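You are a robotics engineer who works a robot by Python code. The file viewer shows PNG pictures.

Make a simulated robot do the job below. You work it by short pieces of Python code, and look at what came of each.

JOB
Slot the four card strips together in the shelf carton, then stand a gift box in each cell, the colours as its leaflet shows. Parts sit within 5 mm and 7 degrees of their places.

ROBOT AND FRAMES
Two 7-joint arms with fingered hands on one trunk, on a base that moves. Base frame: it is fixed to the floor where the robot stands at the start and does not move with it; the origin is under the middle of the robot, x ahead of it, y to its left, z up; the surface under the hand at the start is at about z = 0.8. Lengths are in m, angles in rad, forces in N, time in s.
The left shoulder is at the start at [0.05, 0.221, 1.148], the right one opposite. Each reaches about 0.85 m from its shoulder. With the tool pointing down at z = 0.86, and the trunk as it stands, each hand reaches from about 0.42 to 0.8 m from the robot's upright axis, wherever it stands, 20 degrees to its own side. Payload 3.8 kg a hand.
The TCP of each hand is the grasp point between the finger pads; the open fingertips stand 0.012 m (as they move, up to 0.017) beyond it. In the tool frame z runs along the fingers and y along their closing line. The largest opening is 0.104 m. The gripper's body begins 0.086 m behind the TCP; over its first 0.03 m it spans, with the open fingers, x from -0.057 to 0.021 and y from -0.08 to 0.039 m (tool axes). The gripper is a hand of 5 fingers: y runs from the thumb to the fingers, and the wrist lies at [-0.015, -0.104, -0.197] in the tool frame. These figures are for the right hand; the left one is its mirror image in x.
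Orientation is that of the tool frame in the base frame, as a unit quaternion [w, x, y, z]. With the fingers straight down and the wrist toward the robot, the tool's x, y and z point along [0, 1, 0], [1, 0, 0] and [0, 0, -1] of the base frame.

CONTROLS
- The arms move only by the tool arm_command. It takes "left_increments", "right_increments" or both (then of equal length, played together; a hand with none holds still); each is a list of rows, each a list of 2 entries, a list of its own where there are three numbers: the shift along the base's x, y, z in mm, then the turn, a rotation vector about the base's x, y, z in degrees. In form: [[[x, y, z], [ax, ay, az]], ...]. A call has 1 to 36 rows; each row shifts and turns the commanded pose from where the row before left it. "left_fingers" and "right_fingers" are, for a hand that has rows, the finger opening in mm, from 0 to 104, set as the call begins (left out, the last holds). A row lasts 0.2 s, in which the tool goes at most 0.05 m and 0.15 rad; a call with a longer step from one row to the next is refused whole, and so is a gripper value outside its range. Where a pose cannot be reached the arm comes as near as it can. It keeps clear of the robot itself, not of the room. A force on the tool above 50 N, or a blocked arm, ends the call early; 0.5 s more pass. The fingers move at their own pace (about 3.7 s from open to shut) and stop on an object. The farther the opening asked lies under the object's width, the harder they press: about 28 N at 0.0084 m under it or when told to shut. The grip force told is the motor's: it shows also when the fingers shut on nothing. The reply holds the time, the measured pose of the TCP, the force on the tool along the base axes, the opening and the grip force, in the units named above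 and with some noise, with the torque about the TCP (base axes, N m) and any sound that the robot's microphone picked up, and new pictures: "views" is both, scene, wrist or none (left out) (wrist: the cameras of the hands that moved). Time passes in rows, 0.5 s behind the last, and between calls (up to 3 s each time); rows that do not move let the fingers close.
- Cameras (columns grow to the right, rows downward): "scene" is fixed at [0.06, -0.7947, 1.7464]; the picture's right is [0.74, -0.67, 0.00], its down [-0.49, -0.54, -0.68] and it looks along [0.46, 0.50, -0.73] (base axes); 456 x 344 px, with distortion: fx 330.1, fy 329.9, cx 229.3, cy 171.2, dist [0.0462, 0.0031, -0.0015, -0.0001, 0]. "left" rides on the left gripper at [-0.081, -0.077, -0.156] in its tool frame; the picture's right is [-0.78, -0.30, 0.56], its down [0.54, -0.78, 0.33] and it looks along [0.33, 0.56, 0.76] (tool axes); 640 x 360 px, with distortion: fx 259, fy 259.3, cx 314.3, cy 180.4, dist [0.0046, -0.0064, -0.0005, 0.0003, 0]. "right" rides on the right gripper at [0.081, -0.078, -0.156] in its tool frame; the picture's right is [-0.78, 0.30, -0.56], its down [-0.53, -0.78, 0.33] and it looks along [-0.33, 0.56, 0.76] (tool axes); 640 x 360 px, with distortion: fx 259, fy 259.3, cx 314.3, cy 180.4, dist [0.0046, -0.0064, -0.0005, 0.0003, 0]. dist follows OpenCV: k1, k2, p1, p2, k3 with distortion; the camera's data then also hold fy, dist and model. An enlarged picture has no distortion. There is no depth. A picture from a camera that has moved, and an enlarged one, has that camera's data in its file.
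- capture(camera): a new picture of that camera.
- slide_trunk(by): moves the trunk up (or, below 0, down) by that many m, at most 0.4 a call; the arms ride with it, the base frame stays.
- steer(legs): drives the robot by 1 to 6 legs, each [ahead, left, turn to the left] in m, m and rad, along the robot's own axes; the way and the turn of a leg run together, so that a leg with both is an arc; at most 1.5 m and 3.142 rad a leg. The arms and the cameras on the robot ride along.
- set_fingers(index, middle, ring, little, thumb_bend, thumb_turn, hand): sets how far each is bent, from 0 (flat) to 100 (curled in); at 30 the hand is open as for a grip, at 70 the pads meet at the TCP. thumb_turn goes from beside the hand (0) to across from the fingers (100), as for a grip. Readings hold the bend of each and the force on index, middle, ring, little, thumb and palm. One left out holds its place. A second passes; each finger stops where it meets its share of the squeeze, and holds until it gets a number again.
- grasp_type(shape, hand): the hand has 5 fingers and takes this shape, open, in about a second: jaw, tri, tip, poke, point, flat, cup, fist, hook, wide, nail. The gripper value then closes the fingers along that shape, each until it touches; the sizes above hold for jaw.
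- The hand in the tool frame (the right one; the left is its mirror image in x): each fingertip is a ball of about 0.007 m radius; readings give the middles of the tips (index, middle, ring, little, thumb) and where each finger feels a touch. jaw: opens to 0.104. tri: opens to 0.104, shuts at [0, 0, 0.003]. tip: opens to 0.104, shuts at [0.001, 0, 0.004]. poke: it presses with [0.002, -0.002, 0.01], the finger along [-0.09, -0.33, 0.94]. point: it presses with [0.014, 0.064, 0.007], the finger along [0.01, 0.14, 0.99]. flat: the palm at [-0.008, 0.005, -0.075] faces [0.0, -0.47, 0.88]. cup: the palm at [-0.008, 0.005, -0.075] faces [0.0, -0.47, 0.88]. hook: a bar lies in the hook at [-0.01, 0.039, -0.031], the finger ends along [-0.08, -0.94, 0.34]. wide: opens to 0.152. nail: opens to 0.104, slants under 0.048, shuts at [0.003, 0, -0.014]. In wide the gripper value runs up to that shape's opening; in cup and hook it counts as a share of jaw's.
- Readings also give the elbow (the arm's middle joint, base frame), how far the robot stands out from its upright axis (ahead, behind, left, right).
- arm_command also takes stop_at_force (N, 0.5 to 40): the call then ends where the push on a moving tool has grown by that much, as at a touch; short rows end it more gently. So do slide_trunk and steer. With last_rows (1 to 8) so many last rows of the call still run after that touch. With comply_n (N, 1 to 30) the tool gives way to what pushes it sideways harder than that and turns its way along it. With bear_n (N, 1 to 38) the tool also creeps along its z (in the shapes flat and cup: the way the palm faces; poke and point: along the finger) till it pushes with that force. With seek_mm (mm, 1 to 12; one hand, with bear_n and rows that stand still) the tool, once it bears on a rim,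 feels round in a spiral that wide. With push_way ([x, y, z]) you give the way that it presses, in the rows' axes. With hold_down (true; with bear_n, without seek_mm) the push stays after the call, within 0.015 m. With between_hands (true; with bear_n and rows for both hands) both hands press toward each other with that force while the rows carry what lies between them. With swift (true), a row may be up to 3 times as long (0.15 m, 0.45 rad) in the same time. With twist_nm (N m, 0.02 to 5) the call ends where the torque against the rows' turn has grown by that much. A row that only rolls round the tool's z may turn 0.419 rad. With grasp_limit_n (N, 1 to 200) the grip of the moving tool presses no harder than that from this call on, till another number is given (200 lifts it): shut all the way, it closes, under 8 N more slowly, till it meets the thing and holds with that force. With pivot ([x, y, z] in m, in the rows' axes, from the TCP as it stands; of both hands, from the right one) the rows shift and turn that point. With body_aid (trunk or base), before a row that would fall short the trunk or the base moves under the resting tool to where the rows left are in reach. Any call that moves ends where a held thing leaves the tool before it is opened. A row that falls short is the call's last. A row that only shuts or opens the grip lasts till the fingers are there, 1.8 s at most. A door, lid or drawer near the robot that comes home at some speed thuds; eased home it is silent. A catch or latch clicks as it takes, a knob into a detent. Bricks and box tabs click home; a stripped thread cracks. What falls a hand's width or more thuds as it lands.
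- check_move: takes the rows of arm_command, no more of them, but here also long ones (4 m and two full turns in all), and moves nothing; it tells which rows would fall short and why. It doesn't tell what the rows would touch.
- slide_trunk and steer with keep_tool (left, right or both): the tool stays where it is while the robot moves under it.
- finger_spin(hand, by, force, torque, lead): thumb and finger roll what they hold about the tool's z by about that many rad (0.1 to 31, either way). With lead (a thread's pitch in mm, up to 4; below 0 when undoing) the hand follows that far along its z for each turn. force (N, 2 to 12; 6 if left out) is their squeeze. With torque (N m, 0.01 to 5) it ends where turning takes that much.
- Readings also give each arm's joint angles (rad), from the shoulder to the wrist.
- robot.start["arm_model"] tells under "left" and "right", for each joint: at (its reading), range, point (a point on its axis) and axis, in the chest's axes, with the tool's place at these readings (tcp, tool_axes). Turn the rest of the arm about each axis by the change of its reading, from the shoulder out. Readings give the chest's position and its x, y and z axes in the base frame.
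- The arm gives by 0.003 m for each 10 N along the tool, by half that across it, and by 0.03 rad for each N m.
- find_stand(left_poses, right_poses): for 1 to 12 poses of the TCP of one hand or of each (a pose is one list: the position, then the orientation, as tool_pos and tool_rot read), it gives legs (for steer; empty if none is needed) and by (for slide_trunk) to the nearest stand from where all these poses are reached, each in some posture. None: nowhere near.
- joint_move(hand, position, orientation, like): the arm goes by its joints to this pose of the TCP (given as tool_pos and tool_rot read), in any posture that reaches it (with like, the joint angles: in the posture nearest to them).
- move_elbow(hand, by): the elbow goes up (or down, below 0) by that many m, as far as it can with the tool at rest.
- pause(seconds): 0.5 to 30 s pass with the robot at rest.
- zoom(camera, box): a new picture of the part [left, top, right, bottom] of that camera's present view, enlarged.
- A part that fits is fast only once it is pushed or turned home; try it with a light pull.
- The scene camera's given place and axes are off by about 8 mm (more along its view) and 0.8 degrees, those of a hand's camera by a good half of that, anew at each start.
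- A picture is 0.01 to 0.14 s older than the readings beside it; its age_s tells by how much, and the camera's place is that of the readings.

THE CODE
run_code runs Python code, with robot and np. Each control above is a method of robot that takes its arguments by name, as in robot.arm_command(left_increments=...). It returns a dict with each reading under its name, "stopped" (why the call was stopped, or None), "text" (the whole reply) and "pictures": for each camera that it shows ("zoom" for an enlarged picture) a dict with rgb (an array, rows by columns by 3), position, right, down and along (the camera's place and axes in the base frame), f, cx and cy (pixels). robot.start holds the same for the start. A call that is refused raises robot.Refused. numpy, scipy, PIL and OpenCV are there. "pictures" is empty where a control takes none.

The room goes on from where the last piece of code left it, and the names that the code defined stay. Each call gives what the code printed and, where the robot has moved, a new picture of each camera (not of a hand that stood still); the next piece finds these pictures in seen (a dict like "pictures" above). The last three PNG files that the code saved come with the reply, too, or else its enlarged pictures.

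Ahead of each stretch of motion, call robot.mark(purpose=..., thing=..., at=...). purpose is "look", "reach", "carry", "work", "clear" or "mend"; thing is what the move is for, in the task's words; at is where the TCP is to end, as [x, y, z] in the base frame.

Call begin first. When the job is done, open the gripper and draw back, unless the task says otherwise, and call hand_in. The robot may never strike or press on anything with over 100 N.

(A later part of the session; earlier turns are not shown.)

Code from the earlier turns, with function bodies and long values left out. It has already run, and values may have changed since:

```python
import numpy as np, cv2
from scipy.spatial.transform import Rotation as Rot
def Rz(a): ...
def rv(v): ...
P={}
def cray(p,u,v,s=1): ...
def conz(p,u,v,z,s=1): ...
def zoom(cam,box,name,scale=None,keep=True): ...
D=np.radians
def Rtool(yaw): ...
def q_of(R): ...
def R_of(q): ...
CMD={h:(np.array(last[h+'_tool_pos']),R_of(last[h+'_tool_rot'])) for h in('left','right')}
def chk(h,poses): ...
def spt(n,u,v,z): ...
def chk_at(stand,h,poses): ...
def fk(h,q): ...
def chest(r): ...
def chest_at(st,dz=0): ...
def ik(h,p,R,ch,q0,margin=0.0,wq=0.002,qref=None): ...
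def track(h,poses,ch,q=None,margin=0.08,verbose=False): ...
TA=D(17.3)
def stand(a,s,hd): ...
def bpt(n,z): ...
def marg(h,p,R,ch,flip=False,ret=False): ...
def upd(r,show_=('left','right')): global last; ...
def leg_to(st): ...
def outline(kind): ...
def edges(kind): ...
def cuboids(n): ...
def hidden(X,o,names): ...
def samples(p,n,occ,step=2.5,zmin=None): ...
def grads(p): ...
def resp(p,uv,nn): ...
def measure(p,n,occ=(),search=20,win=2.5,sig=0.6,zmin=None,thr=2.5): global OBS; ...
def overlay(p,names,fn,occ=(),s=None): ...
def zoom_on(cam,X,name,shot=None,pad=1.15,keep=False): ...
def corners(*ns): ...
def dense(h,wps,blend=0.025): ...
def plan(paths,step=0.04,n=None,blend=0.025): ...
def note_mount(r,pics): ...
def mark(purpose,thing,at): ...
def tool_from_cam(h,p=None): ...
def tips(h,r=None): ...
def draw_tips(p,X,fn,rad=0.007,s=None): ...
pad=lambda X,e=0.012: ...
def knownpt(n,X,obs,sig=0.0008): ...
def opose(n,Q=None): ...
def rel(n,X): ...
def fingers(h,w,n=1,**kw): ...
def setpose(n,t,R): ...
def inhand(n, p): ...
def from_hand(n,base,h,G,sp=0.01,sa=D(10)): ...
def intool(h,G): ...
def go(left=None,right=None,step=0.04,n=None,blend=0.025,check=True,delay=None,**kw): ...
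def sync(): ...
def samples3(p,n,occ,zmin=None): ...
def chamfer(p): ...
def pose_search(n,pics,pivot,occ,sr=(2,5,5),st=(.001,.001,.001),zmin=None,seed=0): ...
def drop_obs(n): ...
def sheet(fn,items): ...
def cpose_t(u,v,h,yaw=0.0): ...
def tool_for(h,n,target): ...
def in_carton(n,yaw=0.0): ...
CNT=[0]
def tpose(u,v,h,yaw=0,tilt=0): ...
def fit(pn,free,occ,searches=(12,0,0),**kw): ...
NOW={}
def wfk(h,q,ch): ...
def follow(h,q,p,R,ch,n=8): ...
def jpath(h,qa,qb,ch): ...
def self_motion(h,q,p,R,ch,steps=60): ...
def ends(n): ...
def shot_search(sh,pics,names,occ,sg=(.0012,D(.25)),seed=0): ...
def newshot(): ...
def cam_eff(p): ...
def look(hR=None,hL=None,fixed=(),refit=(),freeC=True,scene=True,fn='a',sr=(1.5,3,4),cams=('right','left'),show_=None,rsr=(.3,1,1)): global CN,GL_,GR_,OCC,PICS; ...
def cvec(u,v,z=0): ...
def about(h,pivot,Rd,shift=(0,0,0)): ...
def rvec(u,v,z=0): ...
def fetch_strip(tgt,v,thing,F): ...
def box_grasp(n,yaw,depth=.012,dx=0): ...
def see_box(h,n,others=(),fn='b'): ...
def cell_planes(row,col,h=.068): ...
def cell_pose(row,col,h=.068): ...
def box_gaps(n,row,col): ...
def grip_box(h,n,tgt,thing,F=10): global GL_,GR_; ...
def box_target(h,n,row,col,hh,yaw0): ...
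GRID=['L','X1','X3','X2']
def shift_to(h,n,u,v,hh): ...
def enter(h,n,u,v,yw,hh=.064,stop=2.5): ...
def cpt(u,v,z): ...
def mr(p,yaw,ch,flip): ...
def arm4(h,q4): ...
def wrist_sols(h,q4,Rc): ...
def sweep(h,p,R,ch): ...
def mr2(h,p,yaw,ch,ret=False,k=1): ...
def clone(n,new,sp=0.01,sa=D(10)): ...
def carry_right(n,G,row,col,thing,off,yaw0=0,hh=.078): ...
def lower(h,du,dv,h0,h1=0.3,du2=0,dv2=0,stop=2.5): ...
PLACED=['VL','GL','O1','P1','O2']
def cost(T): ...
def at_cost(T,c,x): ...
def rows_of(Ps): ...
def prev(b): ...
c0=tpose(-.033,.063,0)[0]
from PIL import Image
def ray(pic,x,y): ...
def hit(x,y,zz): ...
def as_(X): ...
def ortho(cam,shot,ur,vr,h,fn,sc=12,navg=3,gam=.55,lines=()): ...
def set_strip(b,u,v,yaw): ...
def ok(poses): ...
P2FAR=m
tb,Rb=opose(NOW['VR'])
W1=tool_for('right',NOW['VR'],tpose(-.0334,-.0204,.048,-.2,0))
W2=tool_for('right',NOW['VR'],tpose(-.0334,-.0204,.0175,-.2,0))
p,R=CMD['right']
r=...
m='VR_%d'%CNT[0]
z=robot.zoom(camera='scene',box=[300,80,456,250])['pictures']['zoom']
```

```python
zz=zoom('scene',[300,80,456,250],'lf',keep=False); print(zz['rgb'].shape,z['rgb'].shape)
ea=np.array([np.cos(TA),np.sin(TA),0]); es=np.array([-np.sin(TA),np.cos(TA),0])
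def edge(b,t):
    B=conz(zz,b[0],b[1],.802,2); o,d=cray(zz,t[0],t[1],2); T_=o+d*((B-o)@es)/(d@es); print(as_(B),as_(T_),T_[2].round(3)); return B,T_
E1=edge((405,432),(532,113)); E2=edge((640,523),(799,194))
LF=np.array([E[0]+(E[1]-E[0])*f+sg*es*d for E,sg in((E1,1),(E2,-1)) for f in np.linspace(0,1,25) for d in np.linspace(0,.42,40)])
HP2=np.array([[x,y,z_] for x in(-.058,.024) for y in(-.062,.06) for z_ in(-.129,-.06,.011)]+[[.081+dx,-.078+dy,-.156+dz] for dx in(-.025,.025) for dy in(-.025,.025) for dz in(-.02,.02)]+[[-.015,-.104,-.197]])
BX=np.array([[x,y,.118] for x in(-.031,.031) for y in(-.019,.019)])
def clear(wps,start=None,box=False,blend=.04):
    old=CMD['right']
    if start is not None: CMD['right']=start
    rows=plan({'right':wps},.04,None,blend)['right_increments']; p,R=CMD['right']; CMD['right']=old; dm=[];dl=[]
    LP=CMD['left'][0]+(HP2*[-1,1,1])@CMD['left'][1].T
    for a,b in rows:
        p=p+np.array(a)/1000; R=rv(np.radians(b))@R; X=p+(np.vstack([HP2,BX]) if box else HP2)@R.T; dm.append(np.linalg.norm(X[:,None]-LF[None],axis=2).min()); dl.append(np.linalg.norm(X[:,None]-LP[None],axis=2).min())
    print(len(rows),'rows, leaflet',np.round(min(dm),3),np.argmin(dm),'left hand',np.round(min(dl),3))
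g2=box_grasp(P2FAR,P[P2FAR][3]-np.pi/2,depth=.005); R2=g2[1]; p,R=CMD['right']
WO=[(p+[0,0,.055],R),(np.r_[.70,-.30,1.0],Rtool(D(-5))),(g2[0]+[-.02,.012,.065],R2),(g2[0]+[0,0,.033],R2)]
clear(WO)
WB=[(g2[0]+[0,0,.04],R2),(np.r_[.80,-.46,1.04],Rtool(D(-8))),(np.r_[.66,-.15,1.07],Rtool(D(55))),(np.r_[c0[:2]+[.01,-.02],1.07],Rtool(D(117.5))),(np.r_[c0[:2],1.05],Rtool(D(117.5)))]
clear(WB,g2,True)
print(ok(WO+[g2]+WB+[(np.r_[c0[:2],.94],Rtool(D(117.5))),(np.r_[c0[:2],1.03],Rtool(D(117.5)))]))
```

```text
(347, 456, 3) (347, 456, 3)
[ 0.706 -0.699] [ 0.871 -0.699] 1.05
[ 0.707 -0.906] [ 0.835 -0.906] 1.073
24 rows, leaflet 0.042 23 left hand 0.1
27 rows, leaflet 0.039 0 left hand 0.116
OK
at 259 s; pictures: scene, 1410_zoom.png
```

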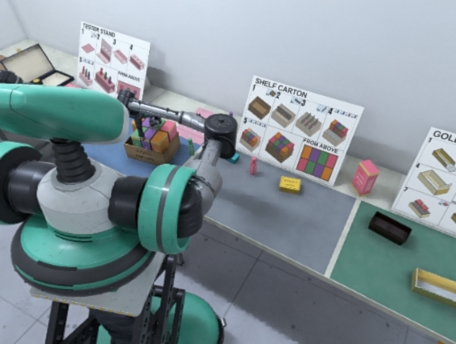

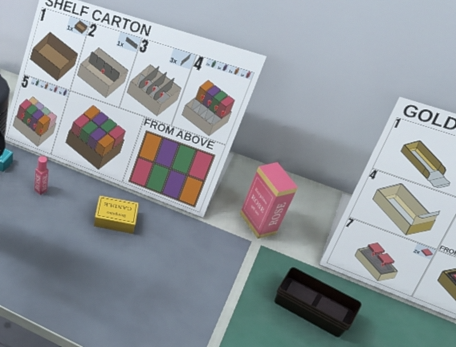

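```python
E1=(E1[0],E1[0]+(E2[1]-E2[0]))
LF=np.array([E[0]+(E[1]-E[0])*f+sg*es*d for E,sg in((E1,1),(E2,-1)) for f in np.linspace(0,1,25) for d in np.linspace(0,.42,40)])
WO=[(p+[0,0,.055],R),(np.r_[.72,-.38,1.0],Rtool(D(-12))),(g2[0]-.03*ea+.008*es+[0,0,.06],R2),(g2[0]+[0,0,.033],R2)]
clear(WO); clear([g2],WO[-1])
res=ok(WO+[g2]+WB+[(np.r_[c0[:2],.94],Rtool(D(117.5)))]); print(res); assert res=='OK'
mark('reach','pink gift box',g2[0])
r=go(right=WO,blend=.035,right_fingers=54); print(r['right_joint angles'],r['right_fingertips'])
t,R=see_box('right','P2')
```

```text
24 rows, leaflet 0.042 23 left hand 0.1
1 rows, leaflet 0.034 0 left hand 0.887
OK
t 264.6 stopped: None base [0.107, -0.2504, 0.634] []
right [0.94, -0.538, 0.9527] yaw -27.1 z [ 0.001  0.003 -1.   ] F [-0.2, 0.1, 0.1] M [-0.04, 0.03, -0.01] w 0.0538 g 0.0 [0.0, 0.0, 0.1, 0.0, 0.0, 0.0]
[1.518, 1.333, -1.306, 0.983, 1.03, -1.148, 0.834] [[0.009, 0.0343, 0.004], [-0.0079, 0.0337, 0.0039], [-0.0254, -0.0068, -0.0555], [-0.0369, -0.0086, -0.0622], [-0.0001, -0.0352, 0.0032]]
0.19
{'P2_66': (9, 0.6, 0)}
P2 [ 940.4 -535.2   -0.7] [63.42 -0.01 -0.02] +- [0.4 0.2 0.4] [0.16 0.04 0.04]
P2_66 [ 940.8 -536.3   -0.9] [63.62 -0.   -0.02] +- [0.7 0.7 0.4] [0.18 0.03 0.03]
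shot133 [ 0.1 -0.2 -1.1] [0.04 0.05 0.02] +- [0.6 0.7 0.6] [0.08 0.08 0.1 ]
tcp in box [ -2.7  -0.1 151.4] cmd [  0.1   0.7 150.8]
at 265 s; pictures: scene, right, b.png
```

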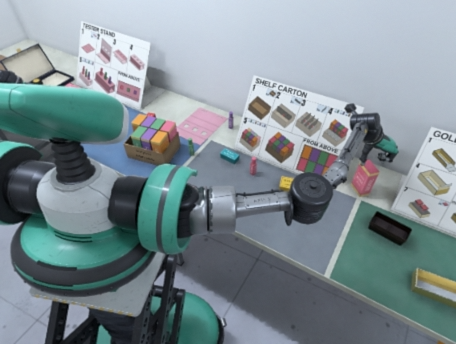

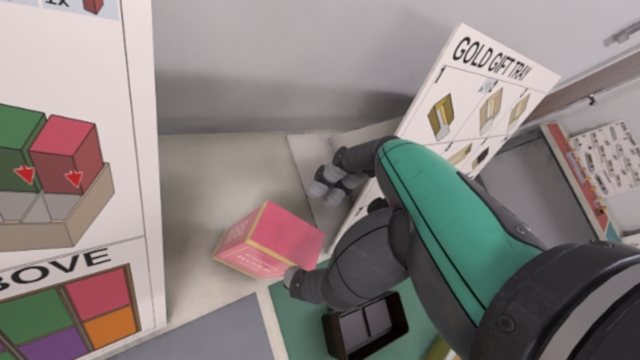

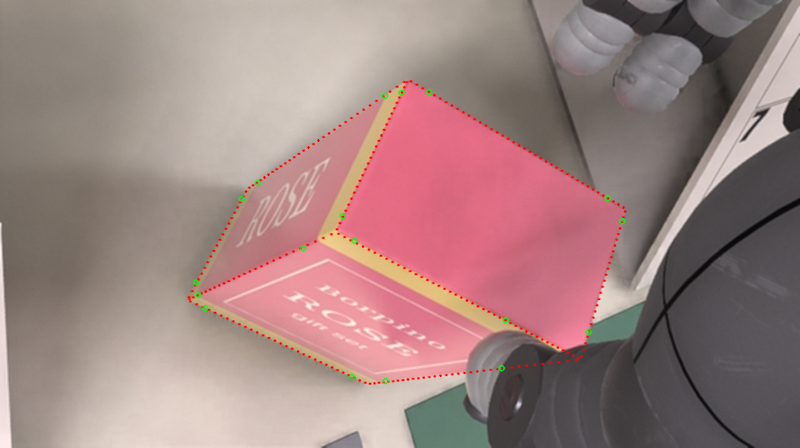

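```python
CMD['right']=((t+CMD['right'][0])/2,R)
g2=box_grasp(NOW['P2'],P[NOW['P2']][3]-np.pi/2,depth=.0052); R2=g2[1]
G=grip_box('right','P2',g2,'pink gift box')
from_hand('tmp','P2','right',G); u,v,yw=cell_pose(-1,0); tL=tool_for('right','tmp',tpose(u,v,.079,yw+180)); p,R=CMD['right']; zt=p[2]+.15
w=Rot.from_matrix(tL[1]@R.T).as_rotvec(); print(np.degrees(w)); assert w[2]>2
hi=tL[0]+cvec(-6,7); hi[2]=zt; pre=tL[0]+cvec(-4,-50); pre[2]=zt+.003
WB=[(p+[0,0,.04],R),(np.r_[.80,-.47,1.04],rv(.12*w)@R),(np.r_[.66,-.15,zt+.003],rv(.6*w)@R),(pre,rv(.98*w)@R),(hi,tL[1]),(tL[0]+cvec(-3,3),tL[1])]
clear(WB,None,True,.02)
mark('carry','pink gift box',tL[0]-[0,0,.062])
r=go(right=WB,blend=.02); print(r['right_joint angles'],r['right_fingertips'])
look('P2',None,fixed=['X2','X3'],refit=['L','X1']+PLACED,sr=(2,2,3),show_=[0,1,2,4]); cell_pose(-1,0)
```

```text
t 265.8 stopped: None base [0.107, -0.2504, 0.634] []
right [0.9426, -0.5378, 0.9191] yaw -26.6 z [-0.001  0.002 -1.   ] F [-0.8, 0.3, -0.6] M [-0.06, -0.01, 0.02] w 0.0538 g 0.1 [0.1, 0.0, 0.0, 0.0, 0.1, 0.1]
t 267.5 stopped: None base [0.107, -0.2504, 0.634] []
right [0.9426, -0.5378, 0.9192] yaw -26.6 z [-0.001  0.002 -1.   ] F [-1.3, -0.3, 0.3] M [-0.03, 0.01, 0.01] w 0.0317 g 10.1 [4.7, 4.9, 0.1, 0.1, 9.5, 0.0]
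[[0.0089, 0.0217, 0.0037], [-0.0077, 0.0223, 0.0039], [-0.0246, -0.0075, -0.06], [-0.0353, -0.0078, -0.0654], [-0.0006, -0.0246, 0.0027]]
(array([  -1.8,    0.4, -118.2]), array([-0.12,  0.06, 90.16]))
cell -1 0 [-32.8  63.1] -0.32 gaps [1.7 1.3 1.7 1.3]
[ -0.0235  -0.0153 143.5765]
29 rows, leaflet 0.035 2 left hand 0.107
t 273.8 stopped: None base [0.107, -0.2505, 0.634] []
right [0.439, 0.192, 1.003] yaw 117.1 z [-0.004  0.001 -1.   ] F [-0.1, -0.1, 0.9] M [-0.03, 0.01, 0.01] w 0.0321 g 10.7 [4.8, 5.3, 0.0, 0.1, 10.0, 0.1]
[1.651, 0.063, -1.318, 1.133, 1.651, -1.168, -0.393] [[0.0089, 0.0217, 0.0037], [-0.0094, 0.022, 0.0039], [-0.0243, -0.0036, -0.0665], [-0.0372, -0.0048, -0.0708], [-0.0006, -0.0246, 0.0027]]
search [0.3, 0.12, 0.12, 0.44, 1.0, 0.17, 0.13, 0.22, 0.3, 0.22, 0.17, 0.21, 0.21]
{'P2_67': (36, 0.82, 4), 'X2_55': (1, 0.16, 0), 'X3_55': (1, 0.48, 0), 'L_67': (0, None, 0), 'X1_67': (1, 0.35, 0), 'VL_67': (10, 0.79, 0), 'GL_67': (10, 0.66, 0), 'O1_67': (14, 0.29, 0), 'P1_67': (12, 0.41, 0), 'O2_67': (16, 0.44, 0), 'GR_67': (26, 0.65, 1), 'VR_67': (22, 0.75, 0), 'C_67': (31, 0.48, 0)}
right in hand (array([  -1.7,    2.1, -118.7]), array([ 0.34,  0.01, 89.92]))
P2_67 bottom uvh [-37.5  67.6  78.4] top [-36.6  67.7 200.4] turn about u,v,z [  0.64   0.03 179.66]
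L_67 bottom uvh [ 1.4 -0.1 -0. ] top [ 1.4 -0.1 69.9] turn about u,v,z [-0.   -0.   -0.79]
X1_67 bottom uvh [ 2.  42.1 -0.1] top [ 1.8 42.3 69.8] turn about u,v,z [-0.14 -0.09 -1.11]
VL_67 bottom uvh [34.7 20.1  0.1] top [ 34.1  20.8 122. ] turn about u,v,z [-0.32 -0.27  0.21]
GL_67 bottom uvh [ 33.8 -20.7   1.1] top [ 32.8 -19.9 123. ] turn about u,v,z [-0.36 -0.48 -0.22]
O1_67 bottom uvh [33.6 61.7  0.9] top [ 33.3  62.  122.8] turn about u,v,z [-0.16 -0.16 -0.33]
P1_67 bottom uvh [ 34.3 -62.8   0.9] top [ 33.7 -62.6 122.8] turn about u,v,z [-0.11 -0.3   1.03]
O2_67 bottom uvh [-34.1 -60.6   0.7] top [-34.  -60.9 122.6] turn about u,v,z [ 0.16  0.02 -0.92]
GR_67 bottom uvh [-33.4  22.4   1. ] top [-34.1  22.1 122.9] turn about u,v,z [ 0.12 -0.34  0.35]
VR_67 bottom uvh [-32.8 -19.    1.1] top [-33.4 -17.9 123. ] turn about u,v,z [-0.5  -0.3  -0.59]
C_67 [502.  149.   -0.1] [27.52  0.    0.01] +- [0.1 0.2 0.1] [0.08 0.02 0.02]
[array([-1.1, -0.6, -1.8]), array([-0.7,  0.8, -0.1])]
cell -1 0 [-32.   63.4] -0.55 gaps [2.5 0.9 2.6 0.9]
at 274 s; pictures: scene, right, a.png
```

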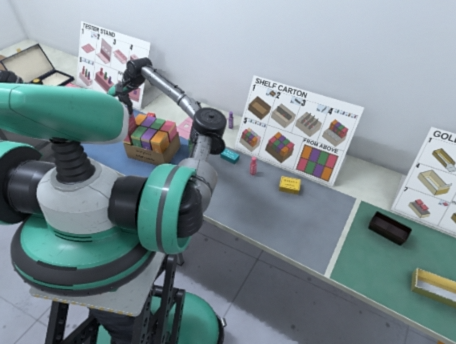

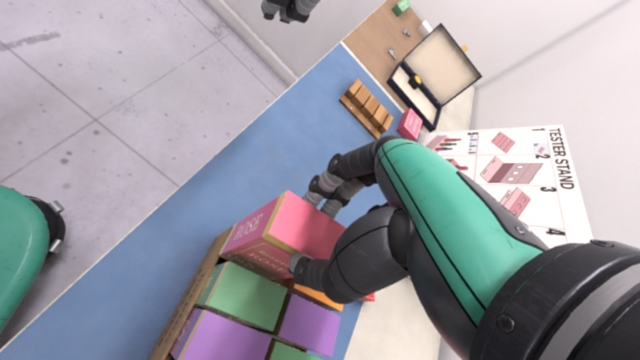

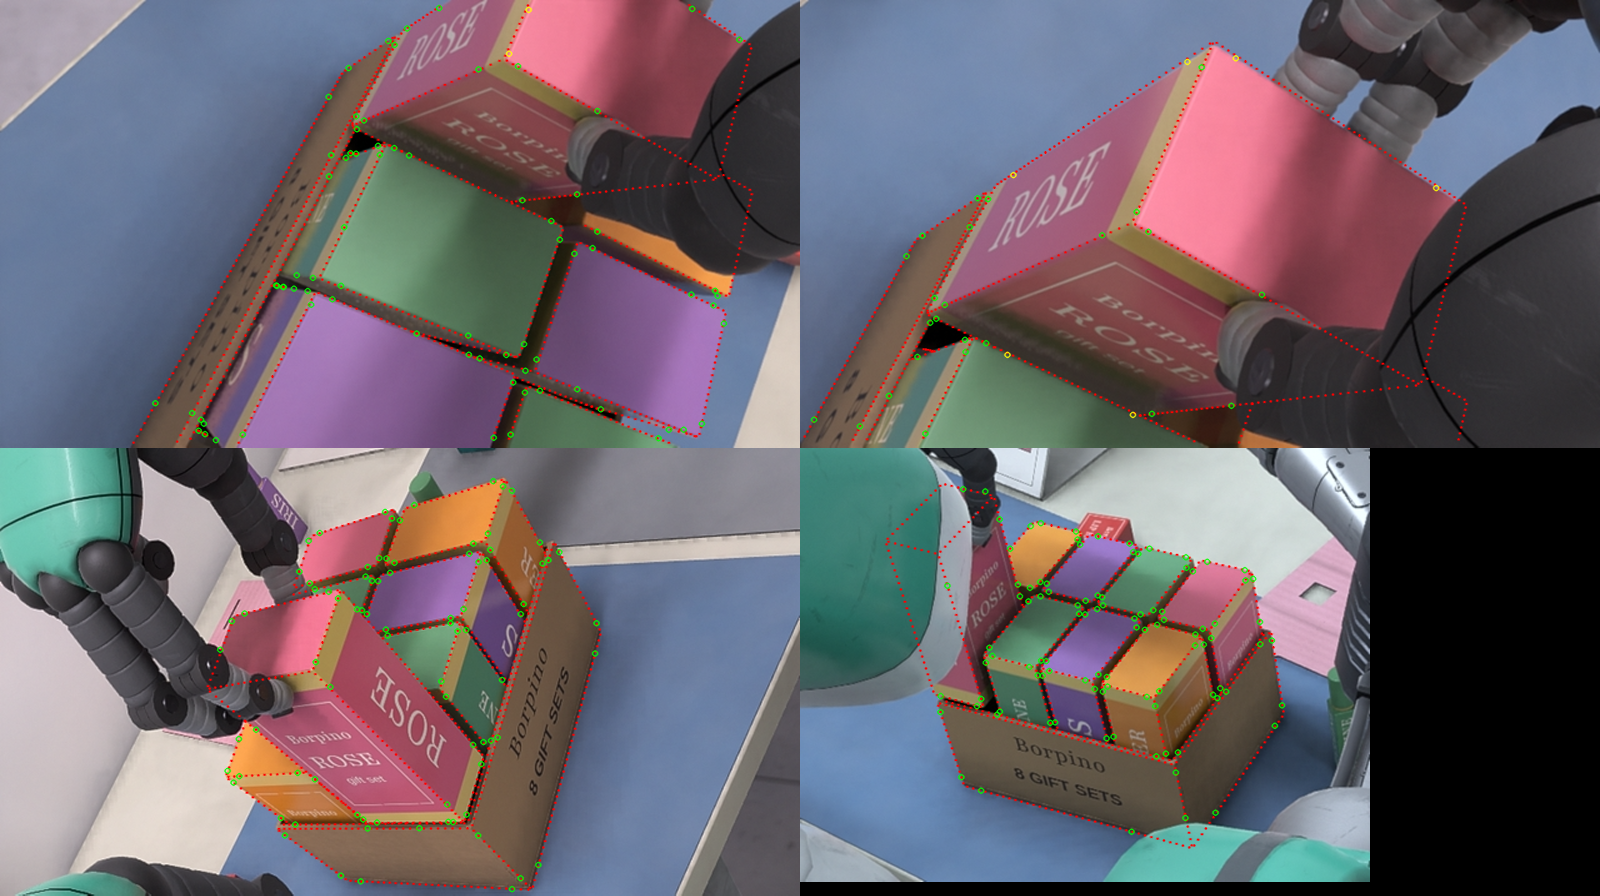

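```python
NOW['L']='L_55'; NOW['X1']='X1_55'
go(right=[tool_for('right',NOW['P2'],tpose(-.0329,.0630,.0742,179.7))],n=3)
look('P2',None,fixed=GRID,refit=PLACED,sr=(1,1,2),show_=[0,1,2,3]); box_gaps(NOW['P2'],-1,0); cell_pose(-1,0)
```

```text
t 274.7 stopped: None base [0.107, -0.2504, 0.634] []
right [0.4448, 0.1912, 0.9979] yaw 117.2 z [-0.001  0.006 -1.   ] F [0.1, 0.5, -0.4] M [0.0, -0.04, 0.02] w 0.0321 g 10.5 [4.8, 5.4, 0.0, 0.1, 10.1, 0.0]
search [0.25, 0.05, 0.07, 0.41, 0.12, 0.15, 0.31, 0.18, 0.1, 0.19, 0.17]
{'P2_68': (33, 0.77, 3), 'L_55': (0, None, 0), 'X1_55': (1, 1.21, 0), 'X3_55': (2, 0.65, 0), 'X2_55': (3, 0.06, 0), 'VL_68': (10, 0.52, 0), 'GL_68': (10, 0.4, 0), 'O1_68': (15, 0.85, 0), 'P1_68': (13, 0.55, 0), 'O2_68': (16, 0.57, 0), 'GR_68': (24, 0.66, 0), 'VR_68': (22, 0.64, 1), 'C_68': (31, 0.46, 0)}
right in hand (array([  -1.8,    2.1, -118.9]), array([ 0.4 ,  0.04, 89.91]))
P2_68 bottom uvh [-32.8  63.3  73.9] top [-32.9  63.  195.8] turn about u,v,z [ -0.11  -0.27 179.68]
VL_68 bottom uvh [35.1 20.5  0. ] top [ 34.3  20.7 121.9] turn about u,v,z [-0.09 -0.35  0.24]
GL_68 bottom uvh [ 32.7 -20.8   0.8] top [ 32.9 -20.1 122.7] turn about u,v,z [-0.32  0.06 -0.16]
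O1_68 bottom uvh [33.1 61.5  0.9] top [ 32.6  61.7 122.8] turn about u,v,z [-0.11 -0.22  0.45]
P1_68 bottom uvh [ 34.8 -62.7   0.7] top [ 34.  -62.7 122.7] turn about u,v,z [ 0.   -0.36  1.1 ]
O2_68 bottom uvh [-33.6 -61.5   0.7] top [-34.  -61.  122.6] turn about u,v,z [-0.21 -0.21 -0.88]
GR_68 bottom uvh [-34.   22.1   0.7] top [-33.8  21.9 122.7] turn about u,v,z [0.08 0.11 0.27]
VR_68 bottom uvh [-32.9 -18.9   0.9] top [-33.2 -18.3 122.8] turn about u,v,z [-0.3  -0.13 -0.49]
C_68 [501.9 149.1  -0.1] [27.49  0.    0.01] +- [0.1 0.1 0.1] [0.07 0.02 0.02]
[array([-0.8, -0.7, -1.1]), array([-0.8,  0.4,  0.1])]
bottom h [73.8 73.9 73.9 74. ] gaps {'L': 1.9, 'X1': 1.5, 'wall': 1.8, 'lwall': 1.0}
cell -1 0 [-32.7  63.2] -0.31 gaps [1.9 1.3 1.9 1.2]
at 275 s; pictures: scene, right, a.png
```

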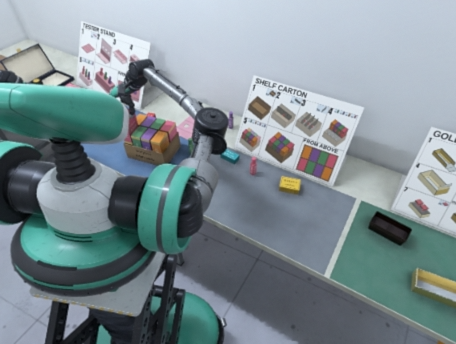

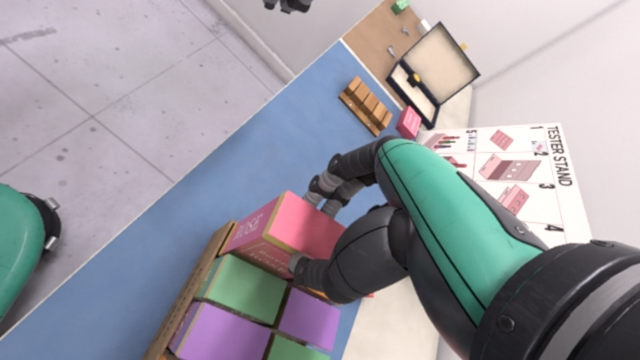

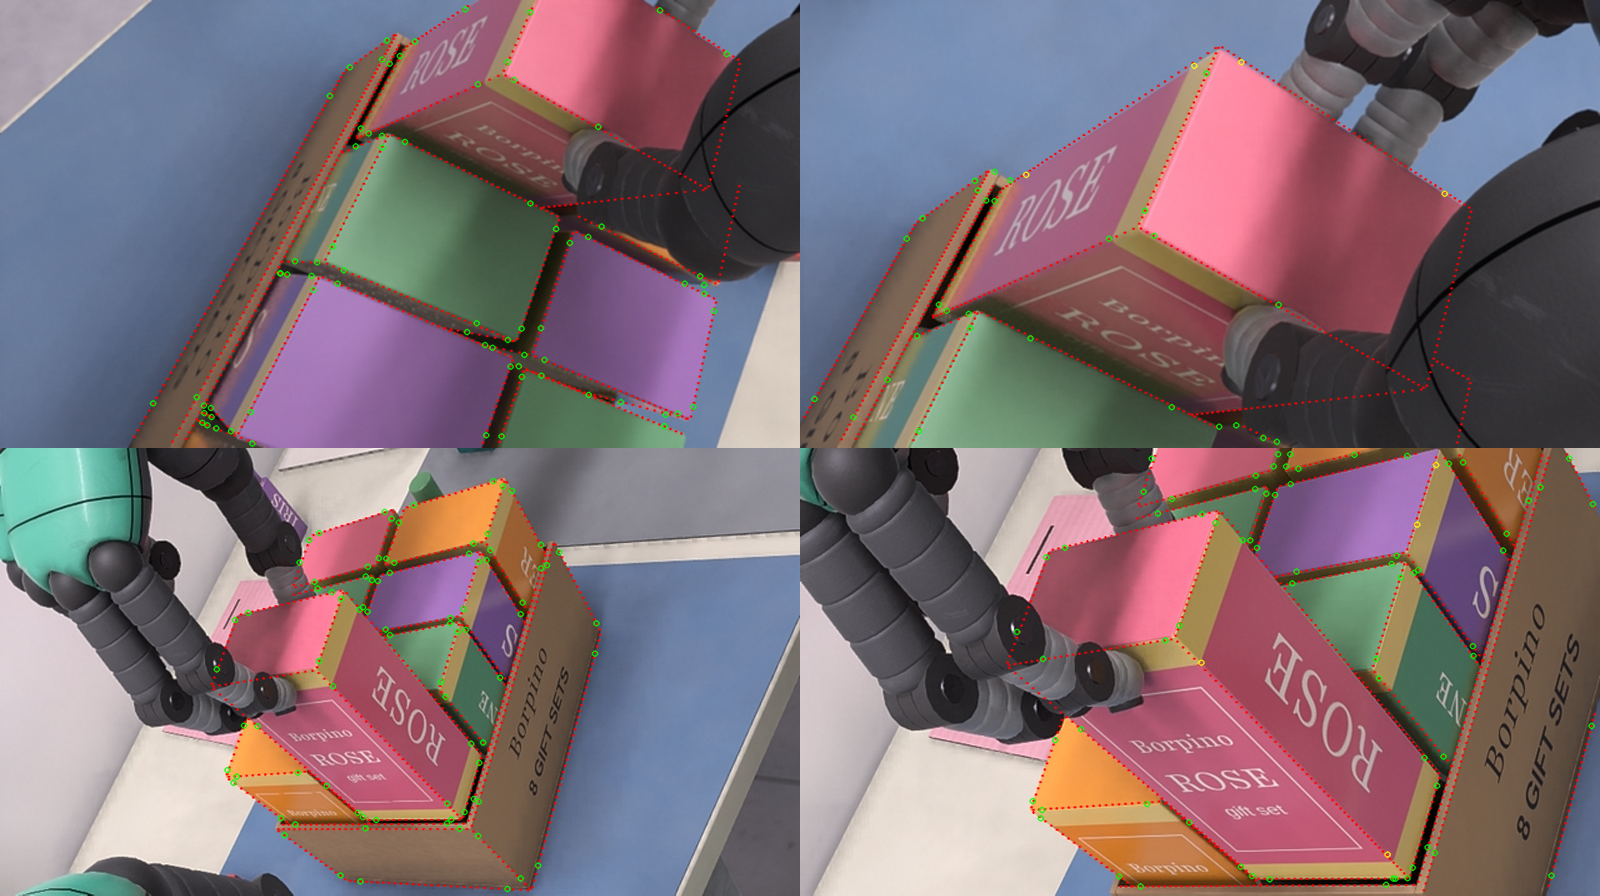

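```python
r=lower('right',-.1,0,73.9,h1=15.5)
if r['stopped'] is None:
    mark('clear','pink gift box',CMD['right'][0]+[0,0,.06]); fingers('right',41,1)
    CNT[0]+=1; m='P2_%d'%CNT[0]; clone(NOW['P2'],m,.003,D(3)); setpose(m,*tpose(-.033,.063,0,179.7)); NOW['P2']=m; PLACED.append('P2')
    look(None,None,fixed=GRID,refit=PLACED)
```

```text
t 276.2 stopped: None base [0.107, -0.2504, 0.634] []
right [0.4459, 0.1916, 0.9865] yaw 117.2 z [ 0.001  0.006 -1.   ] F [-1.0, -0.1, -0.5] M [-0.04, 0.0, -0.01] w 0.0321 g 9.9 [4.9, 5.3, 0.0, 0.0, 10.2, 0.0]
t 279.0 stopped: None base [0.107, -0.2504, 0.634] []
right [0.4449, 0.1908, 0.939] yaw 117.2 z [ 0.001  0.004 -1.   ] F [1.1, 0.0, 1.1] M [-0.05, 0.01, -0.01] w 0.0303 g 10.8 [4.6, 4.8, 0.0, 0.0, 10.5, 0.0]
t 280.6 stopped: None base [0.107, -0.2504, 0.634] []
right [0.4448, 0.191, 0.9389] yaw 117.2 z [ 0.001  0.004 -1.   ] F [-0.5, -0.2, -0.5] M [-0.01, 0.0, 0.0] w 0.0409 g 0.1 [0.1, 0.1, 0.0, 0.0, 0.4, 0.0]
[[0.0091, 0.0257, 0.004], [-0.0086, 0.0264, 0.0032], [-0.0243, -0.0036, -0.0665], [-0.0372, -0.0048, -0.0708], [0.0011, -0.0303, 0.003]]
search [0.18, 0.02, 0.07, 0.31, 0.21, 0.57, 0.18, 0.08, 0.26, 0.18, 0.35]
{'L_55': (0, None, 0), 'X1_55': (0, None, 0), 'X3_55': (0, None, 0), 'X2_55': (0, None, 0), 'VL_70': (13, 0.5, 0), 'GL_70': (10, 0.66, 0), 'O1_70': (9, 1.29, 0), 'P1_70': (9, 0.19, 0), 'O2_70': (13, 0.41, 0), 'GR_70': (19, 0.53, 0), 'VR_70': (16, 0.65, 1), 'P2_70': (15, 0.8, 0), 'C_70': (22, 0.27, 0)}
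VL_70 bottom uvh [33.2 19.9  0.7] top [ 33.7  20.4 122.6] turn about u,v,z [-0.22  0.21  0.36]
GL_70 bottom uvh [ 33.3 -20.8   0.7] top [ 33.  -20.2 122.6] turn about u,v,z [-0.26 -0.16 -0.2 ]
O1_70 bottom uvh [34.5 61.3  0.9] top [ 32.9  61.3 122.8] turn about u,v,z [-0.01 -0.74  0.71]
P1_70 bottom uvh [ 34.4 -62.2   0.8] top [ 33.8 -63.  122.7] turn about u,v,z [ 0.34 -0.26  0.87]
O2_70 bottom uvh [-33.4 -61.4   0.8] top [-34.2 -61.2 122.7] turn about u,v,z [-0.06 -0.38 -0.8 ]
GR_70 bottom uvh [-34.1  21.6   0.6] top [-33.8  21.9 122.6] turn about u,v,z [-0.11  0.15  0.46]
VR_70 bottom uvh [-32.5 -18.2   1. ] top [-33.4 -18.4 122.9] turn about u,v,z [ 0.08 -0.42 -0.52]
P2_70 bottom uvh [-31.6  61.9   0.8] top [-31.6  62.4 122.7] turn about u,v,z [ -0.01   0.35 178.24]
C_70 [501.9 149.1  -0.2] [27.46  0.    0.  ] +- [0.1 0.2 0.1] [0.09 0.02 0.02]
[array([-0. , -0.3, -0.7]), array([-0.6,  0.2, -0. ])]
at 281 s; pictures: scene, right, a.png
```

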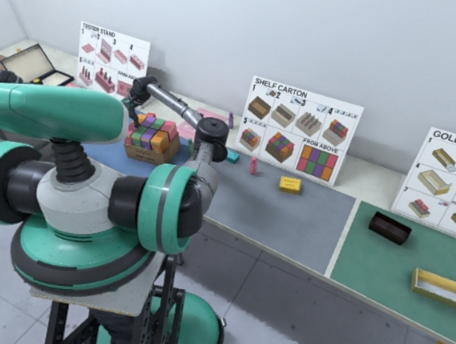

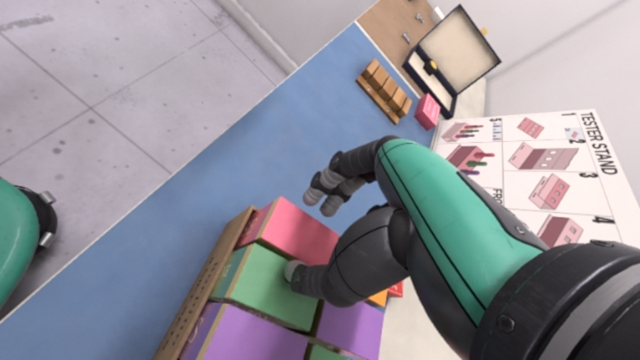

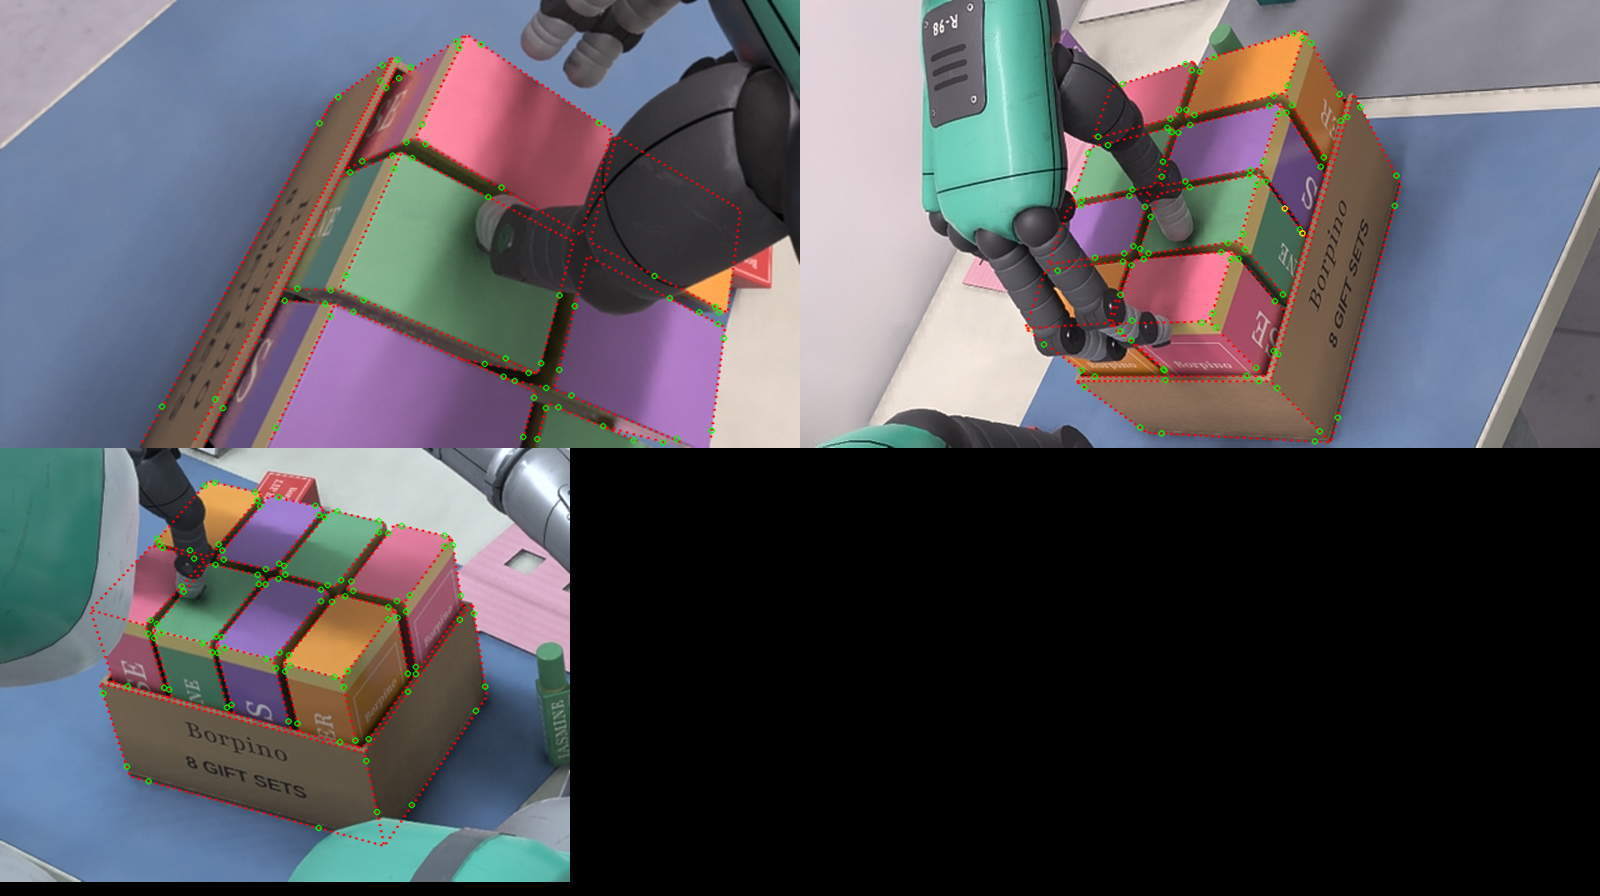

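```python
p,R=CMD['right']; tg=np.r_[.53,.02,1.07]
mark('clear','pink gift box',tg)
go(right=[(p+[0,0,.07],R),(tg,Rtool(D(60)))],blend=.03,right_fingers=80)
look(None,None,fixed=GRID,refit=PLACED)
z=robot.zoom(camera='scene',box=[225,70,370,195])['pictures']['zoom']; Image.fromarray(z['rgb']).resize((z['rgb'].shape[1]*2,z['rgb'].shape[0]*2),Image.BICUBIC).save('z.png')
a=robot.start['pictures']['scene']['rgb']; b=robot.capture(camera='scene')['pictures']['scene']['rgb']
Image.fromarray(np.hstack([a,b]).astype(np.uint8)).resize((456*4,344*2),Image.BICUBIC).save('cmp.png')
```

```text
t 283.3 stopped: None base [0.107, -0.2504, 0.634] []
right [0.5319, 0.0188, 1.0682] yaw 59.9 z [-0.003  0.003 -1.   ] F [0.9, 0.5, 0.1] M [0.01, -0.04, -0.02] w 0.0821 g 0.1 [0.0, 0.0, 0.1, 0.0, 0.1, 0.0]
search [0.2, 0.07, 0.07, 0.1, 0.07, 0.13, 0.15, 0.13, 0.08, 0.09, 0.23]
{'L_55': (0, None, 0), 'X1_55': (0, None, 0), 'X3_55': (0, None, 0), 'X2_55': (0, None, 0), 'VL_71': (12, 0.2, 0), 'GL_71': (13, 0.25, 0), 'O1_71': (13, 0.52, 1), 'P1_71': (15, 0.4, 0), 'O2_71': (20, 0.47, 0), 'GR_71': (18, 0.33, 0), 'VR_71': (18, 0.3, 0), 'P2_71': (16, 0.56, 0), 'C_71': (26, 0.46, 0)}
VL_71 bottom uvh [34.1 20.4  0.9] top [ 33.2  20.2 122.8] turn about u,v,z [ 0.06 -0.43  0.27]
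GL_71 bottom uvh [ 33.4 -20.3   0.8] top [ 33.1 -20.3 122.7] turn about u,v,z [ 0.04 -0.16  0.  ]
O1_71 bottom uvh [33.4 61.2  1. ] top [ 32.7  61.5 122.9] turn about u,v,z [-0.13 -0.31 -0.08]
P1_71 bottom uvh [ 34.8 -62.4   0.6] top [ 33.9 -62.8 122.6] turn about u,v,z [ 0.19 -0.41  1.05]
O2_71 bottom uvh [-32.9 -61.3   0.7] top [-34.2 -61.2 122.6] turn about u,v,z [-0.06 -0.63 -0.62]
GR_71 bottom uvh [-33.4  22.3   0.8] top [-34.   21.8 122.7] turn about u,v,z [ 0.24 -0.29  0.44]
VR_71 bottom uvh [-33.3 -18.3   0.8] top [-33.4 -18.5 122.7] turn about u,v,z [ 0.07 -0.03 -0.4 ]
P2_71 bottom uvh [-30.8  62.    0.9] top [-31.6  62.4 122.8] turn about u,v,z [ -0.63   0.28 178.46]
C_71 [501.9 149.2  -0.2] [27.46 -0.    0.  ] +- [0.1 0.2 0.1] [0.08 0.02 0.02]
[array([-0.6,  0.1,  0.2]), array([-0.6, -0.2,  0.2])]
at 283 s; pictures: scene, right, a.png, z.png, cmp.png
```

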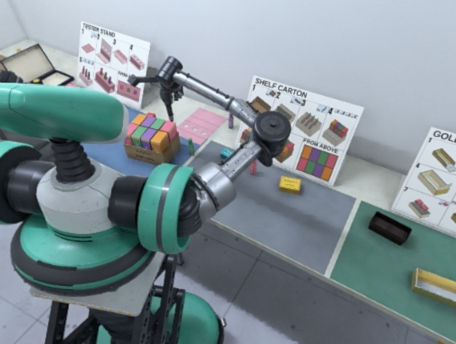

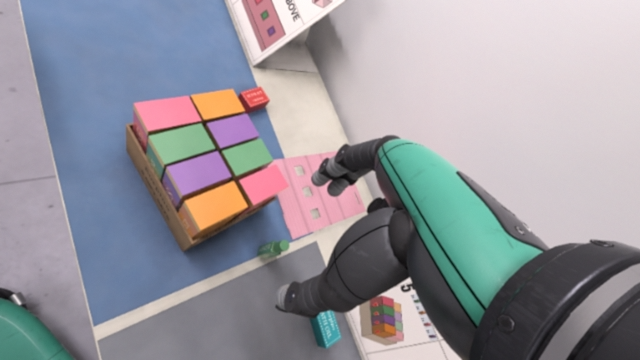

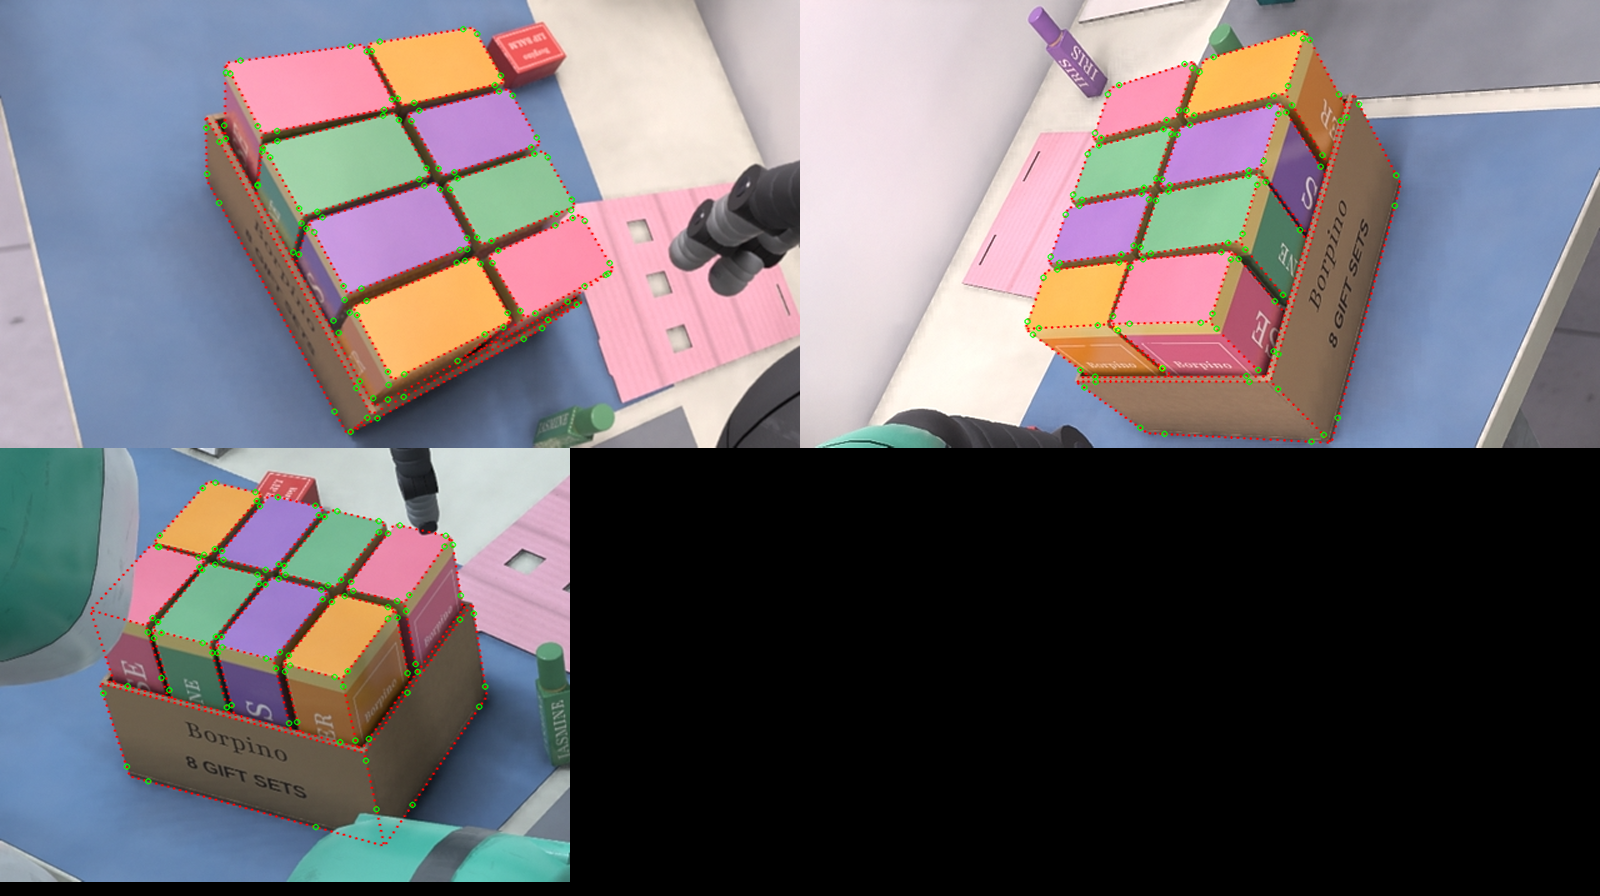

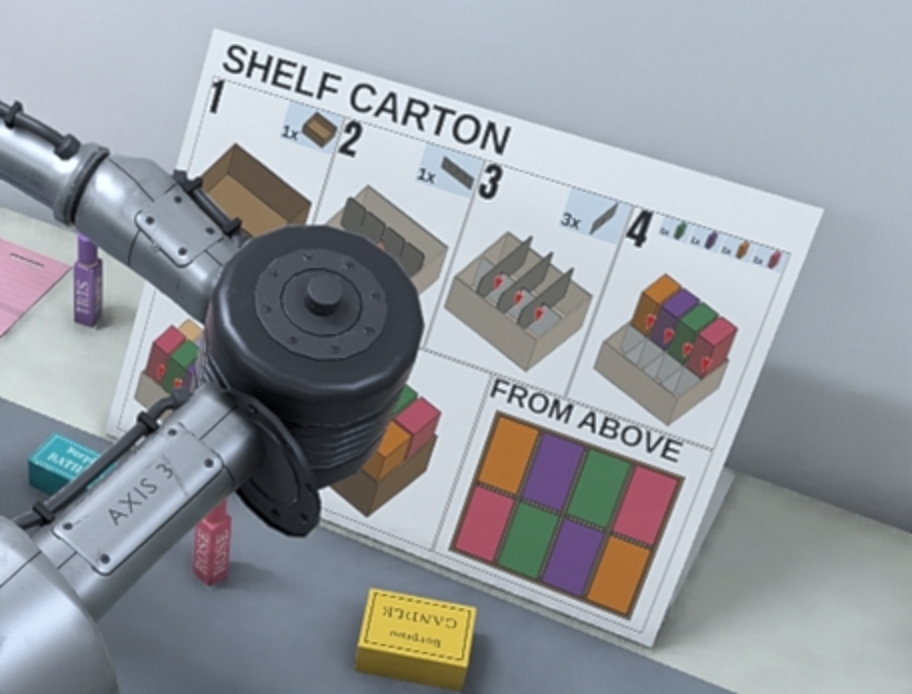

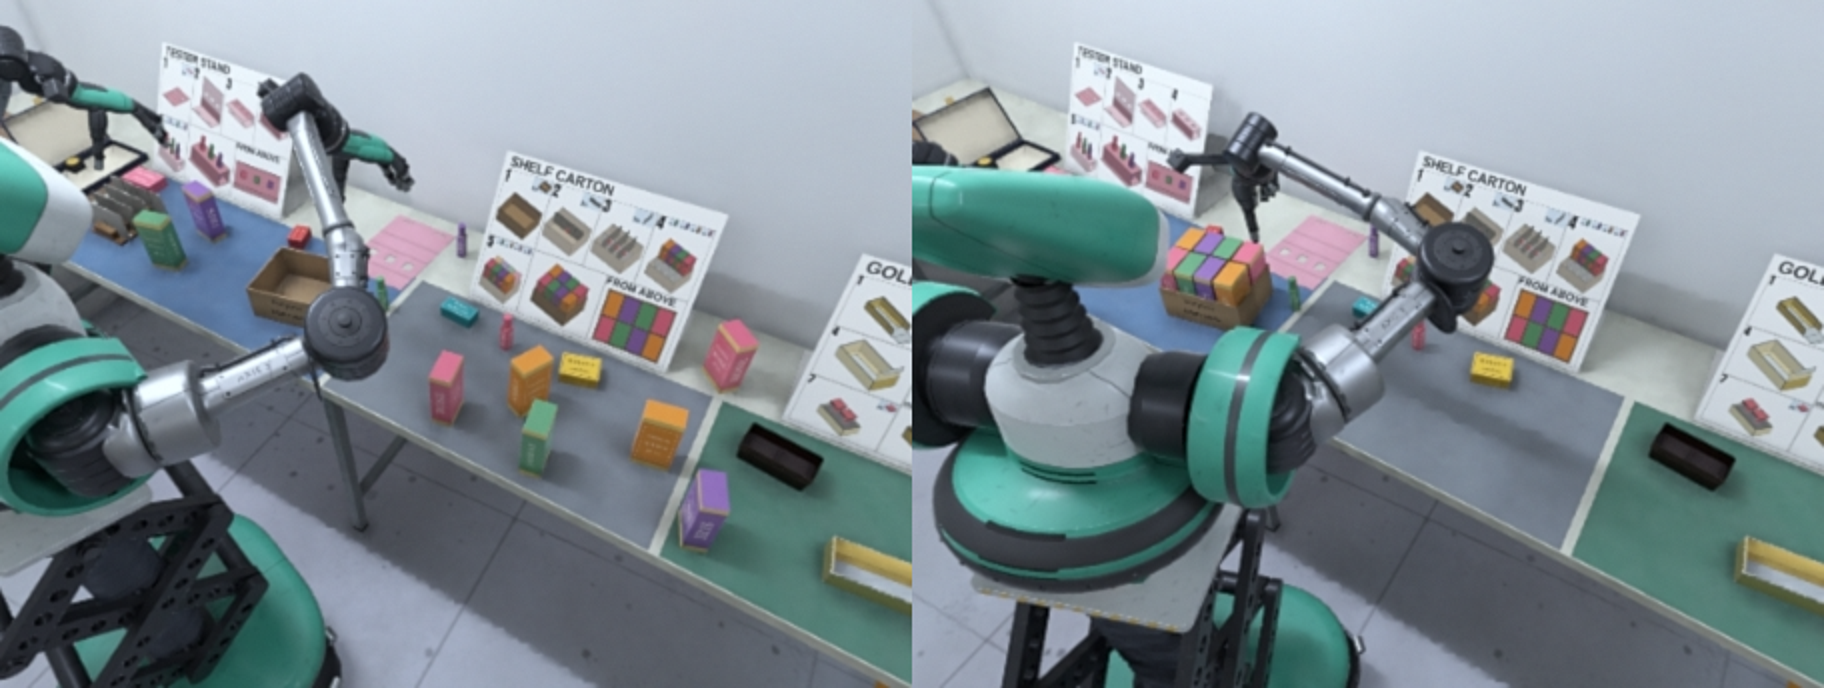

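Request:
hand_in()

```text
Handed in.
```

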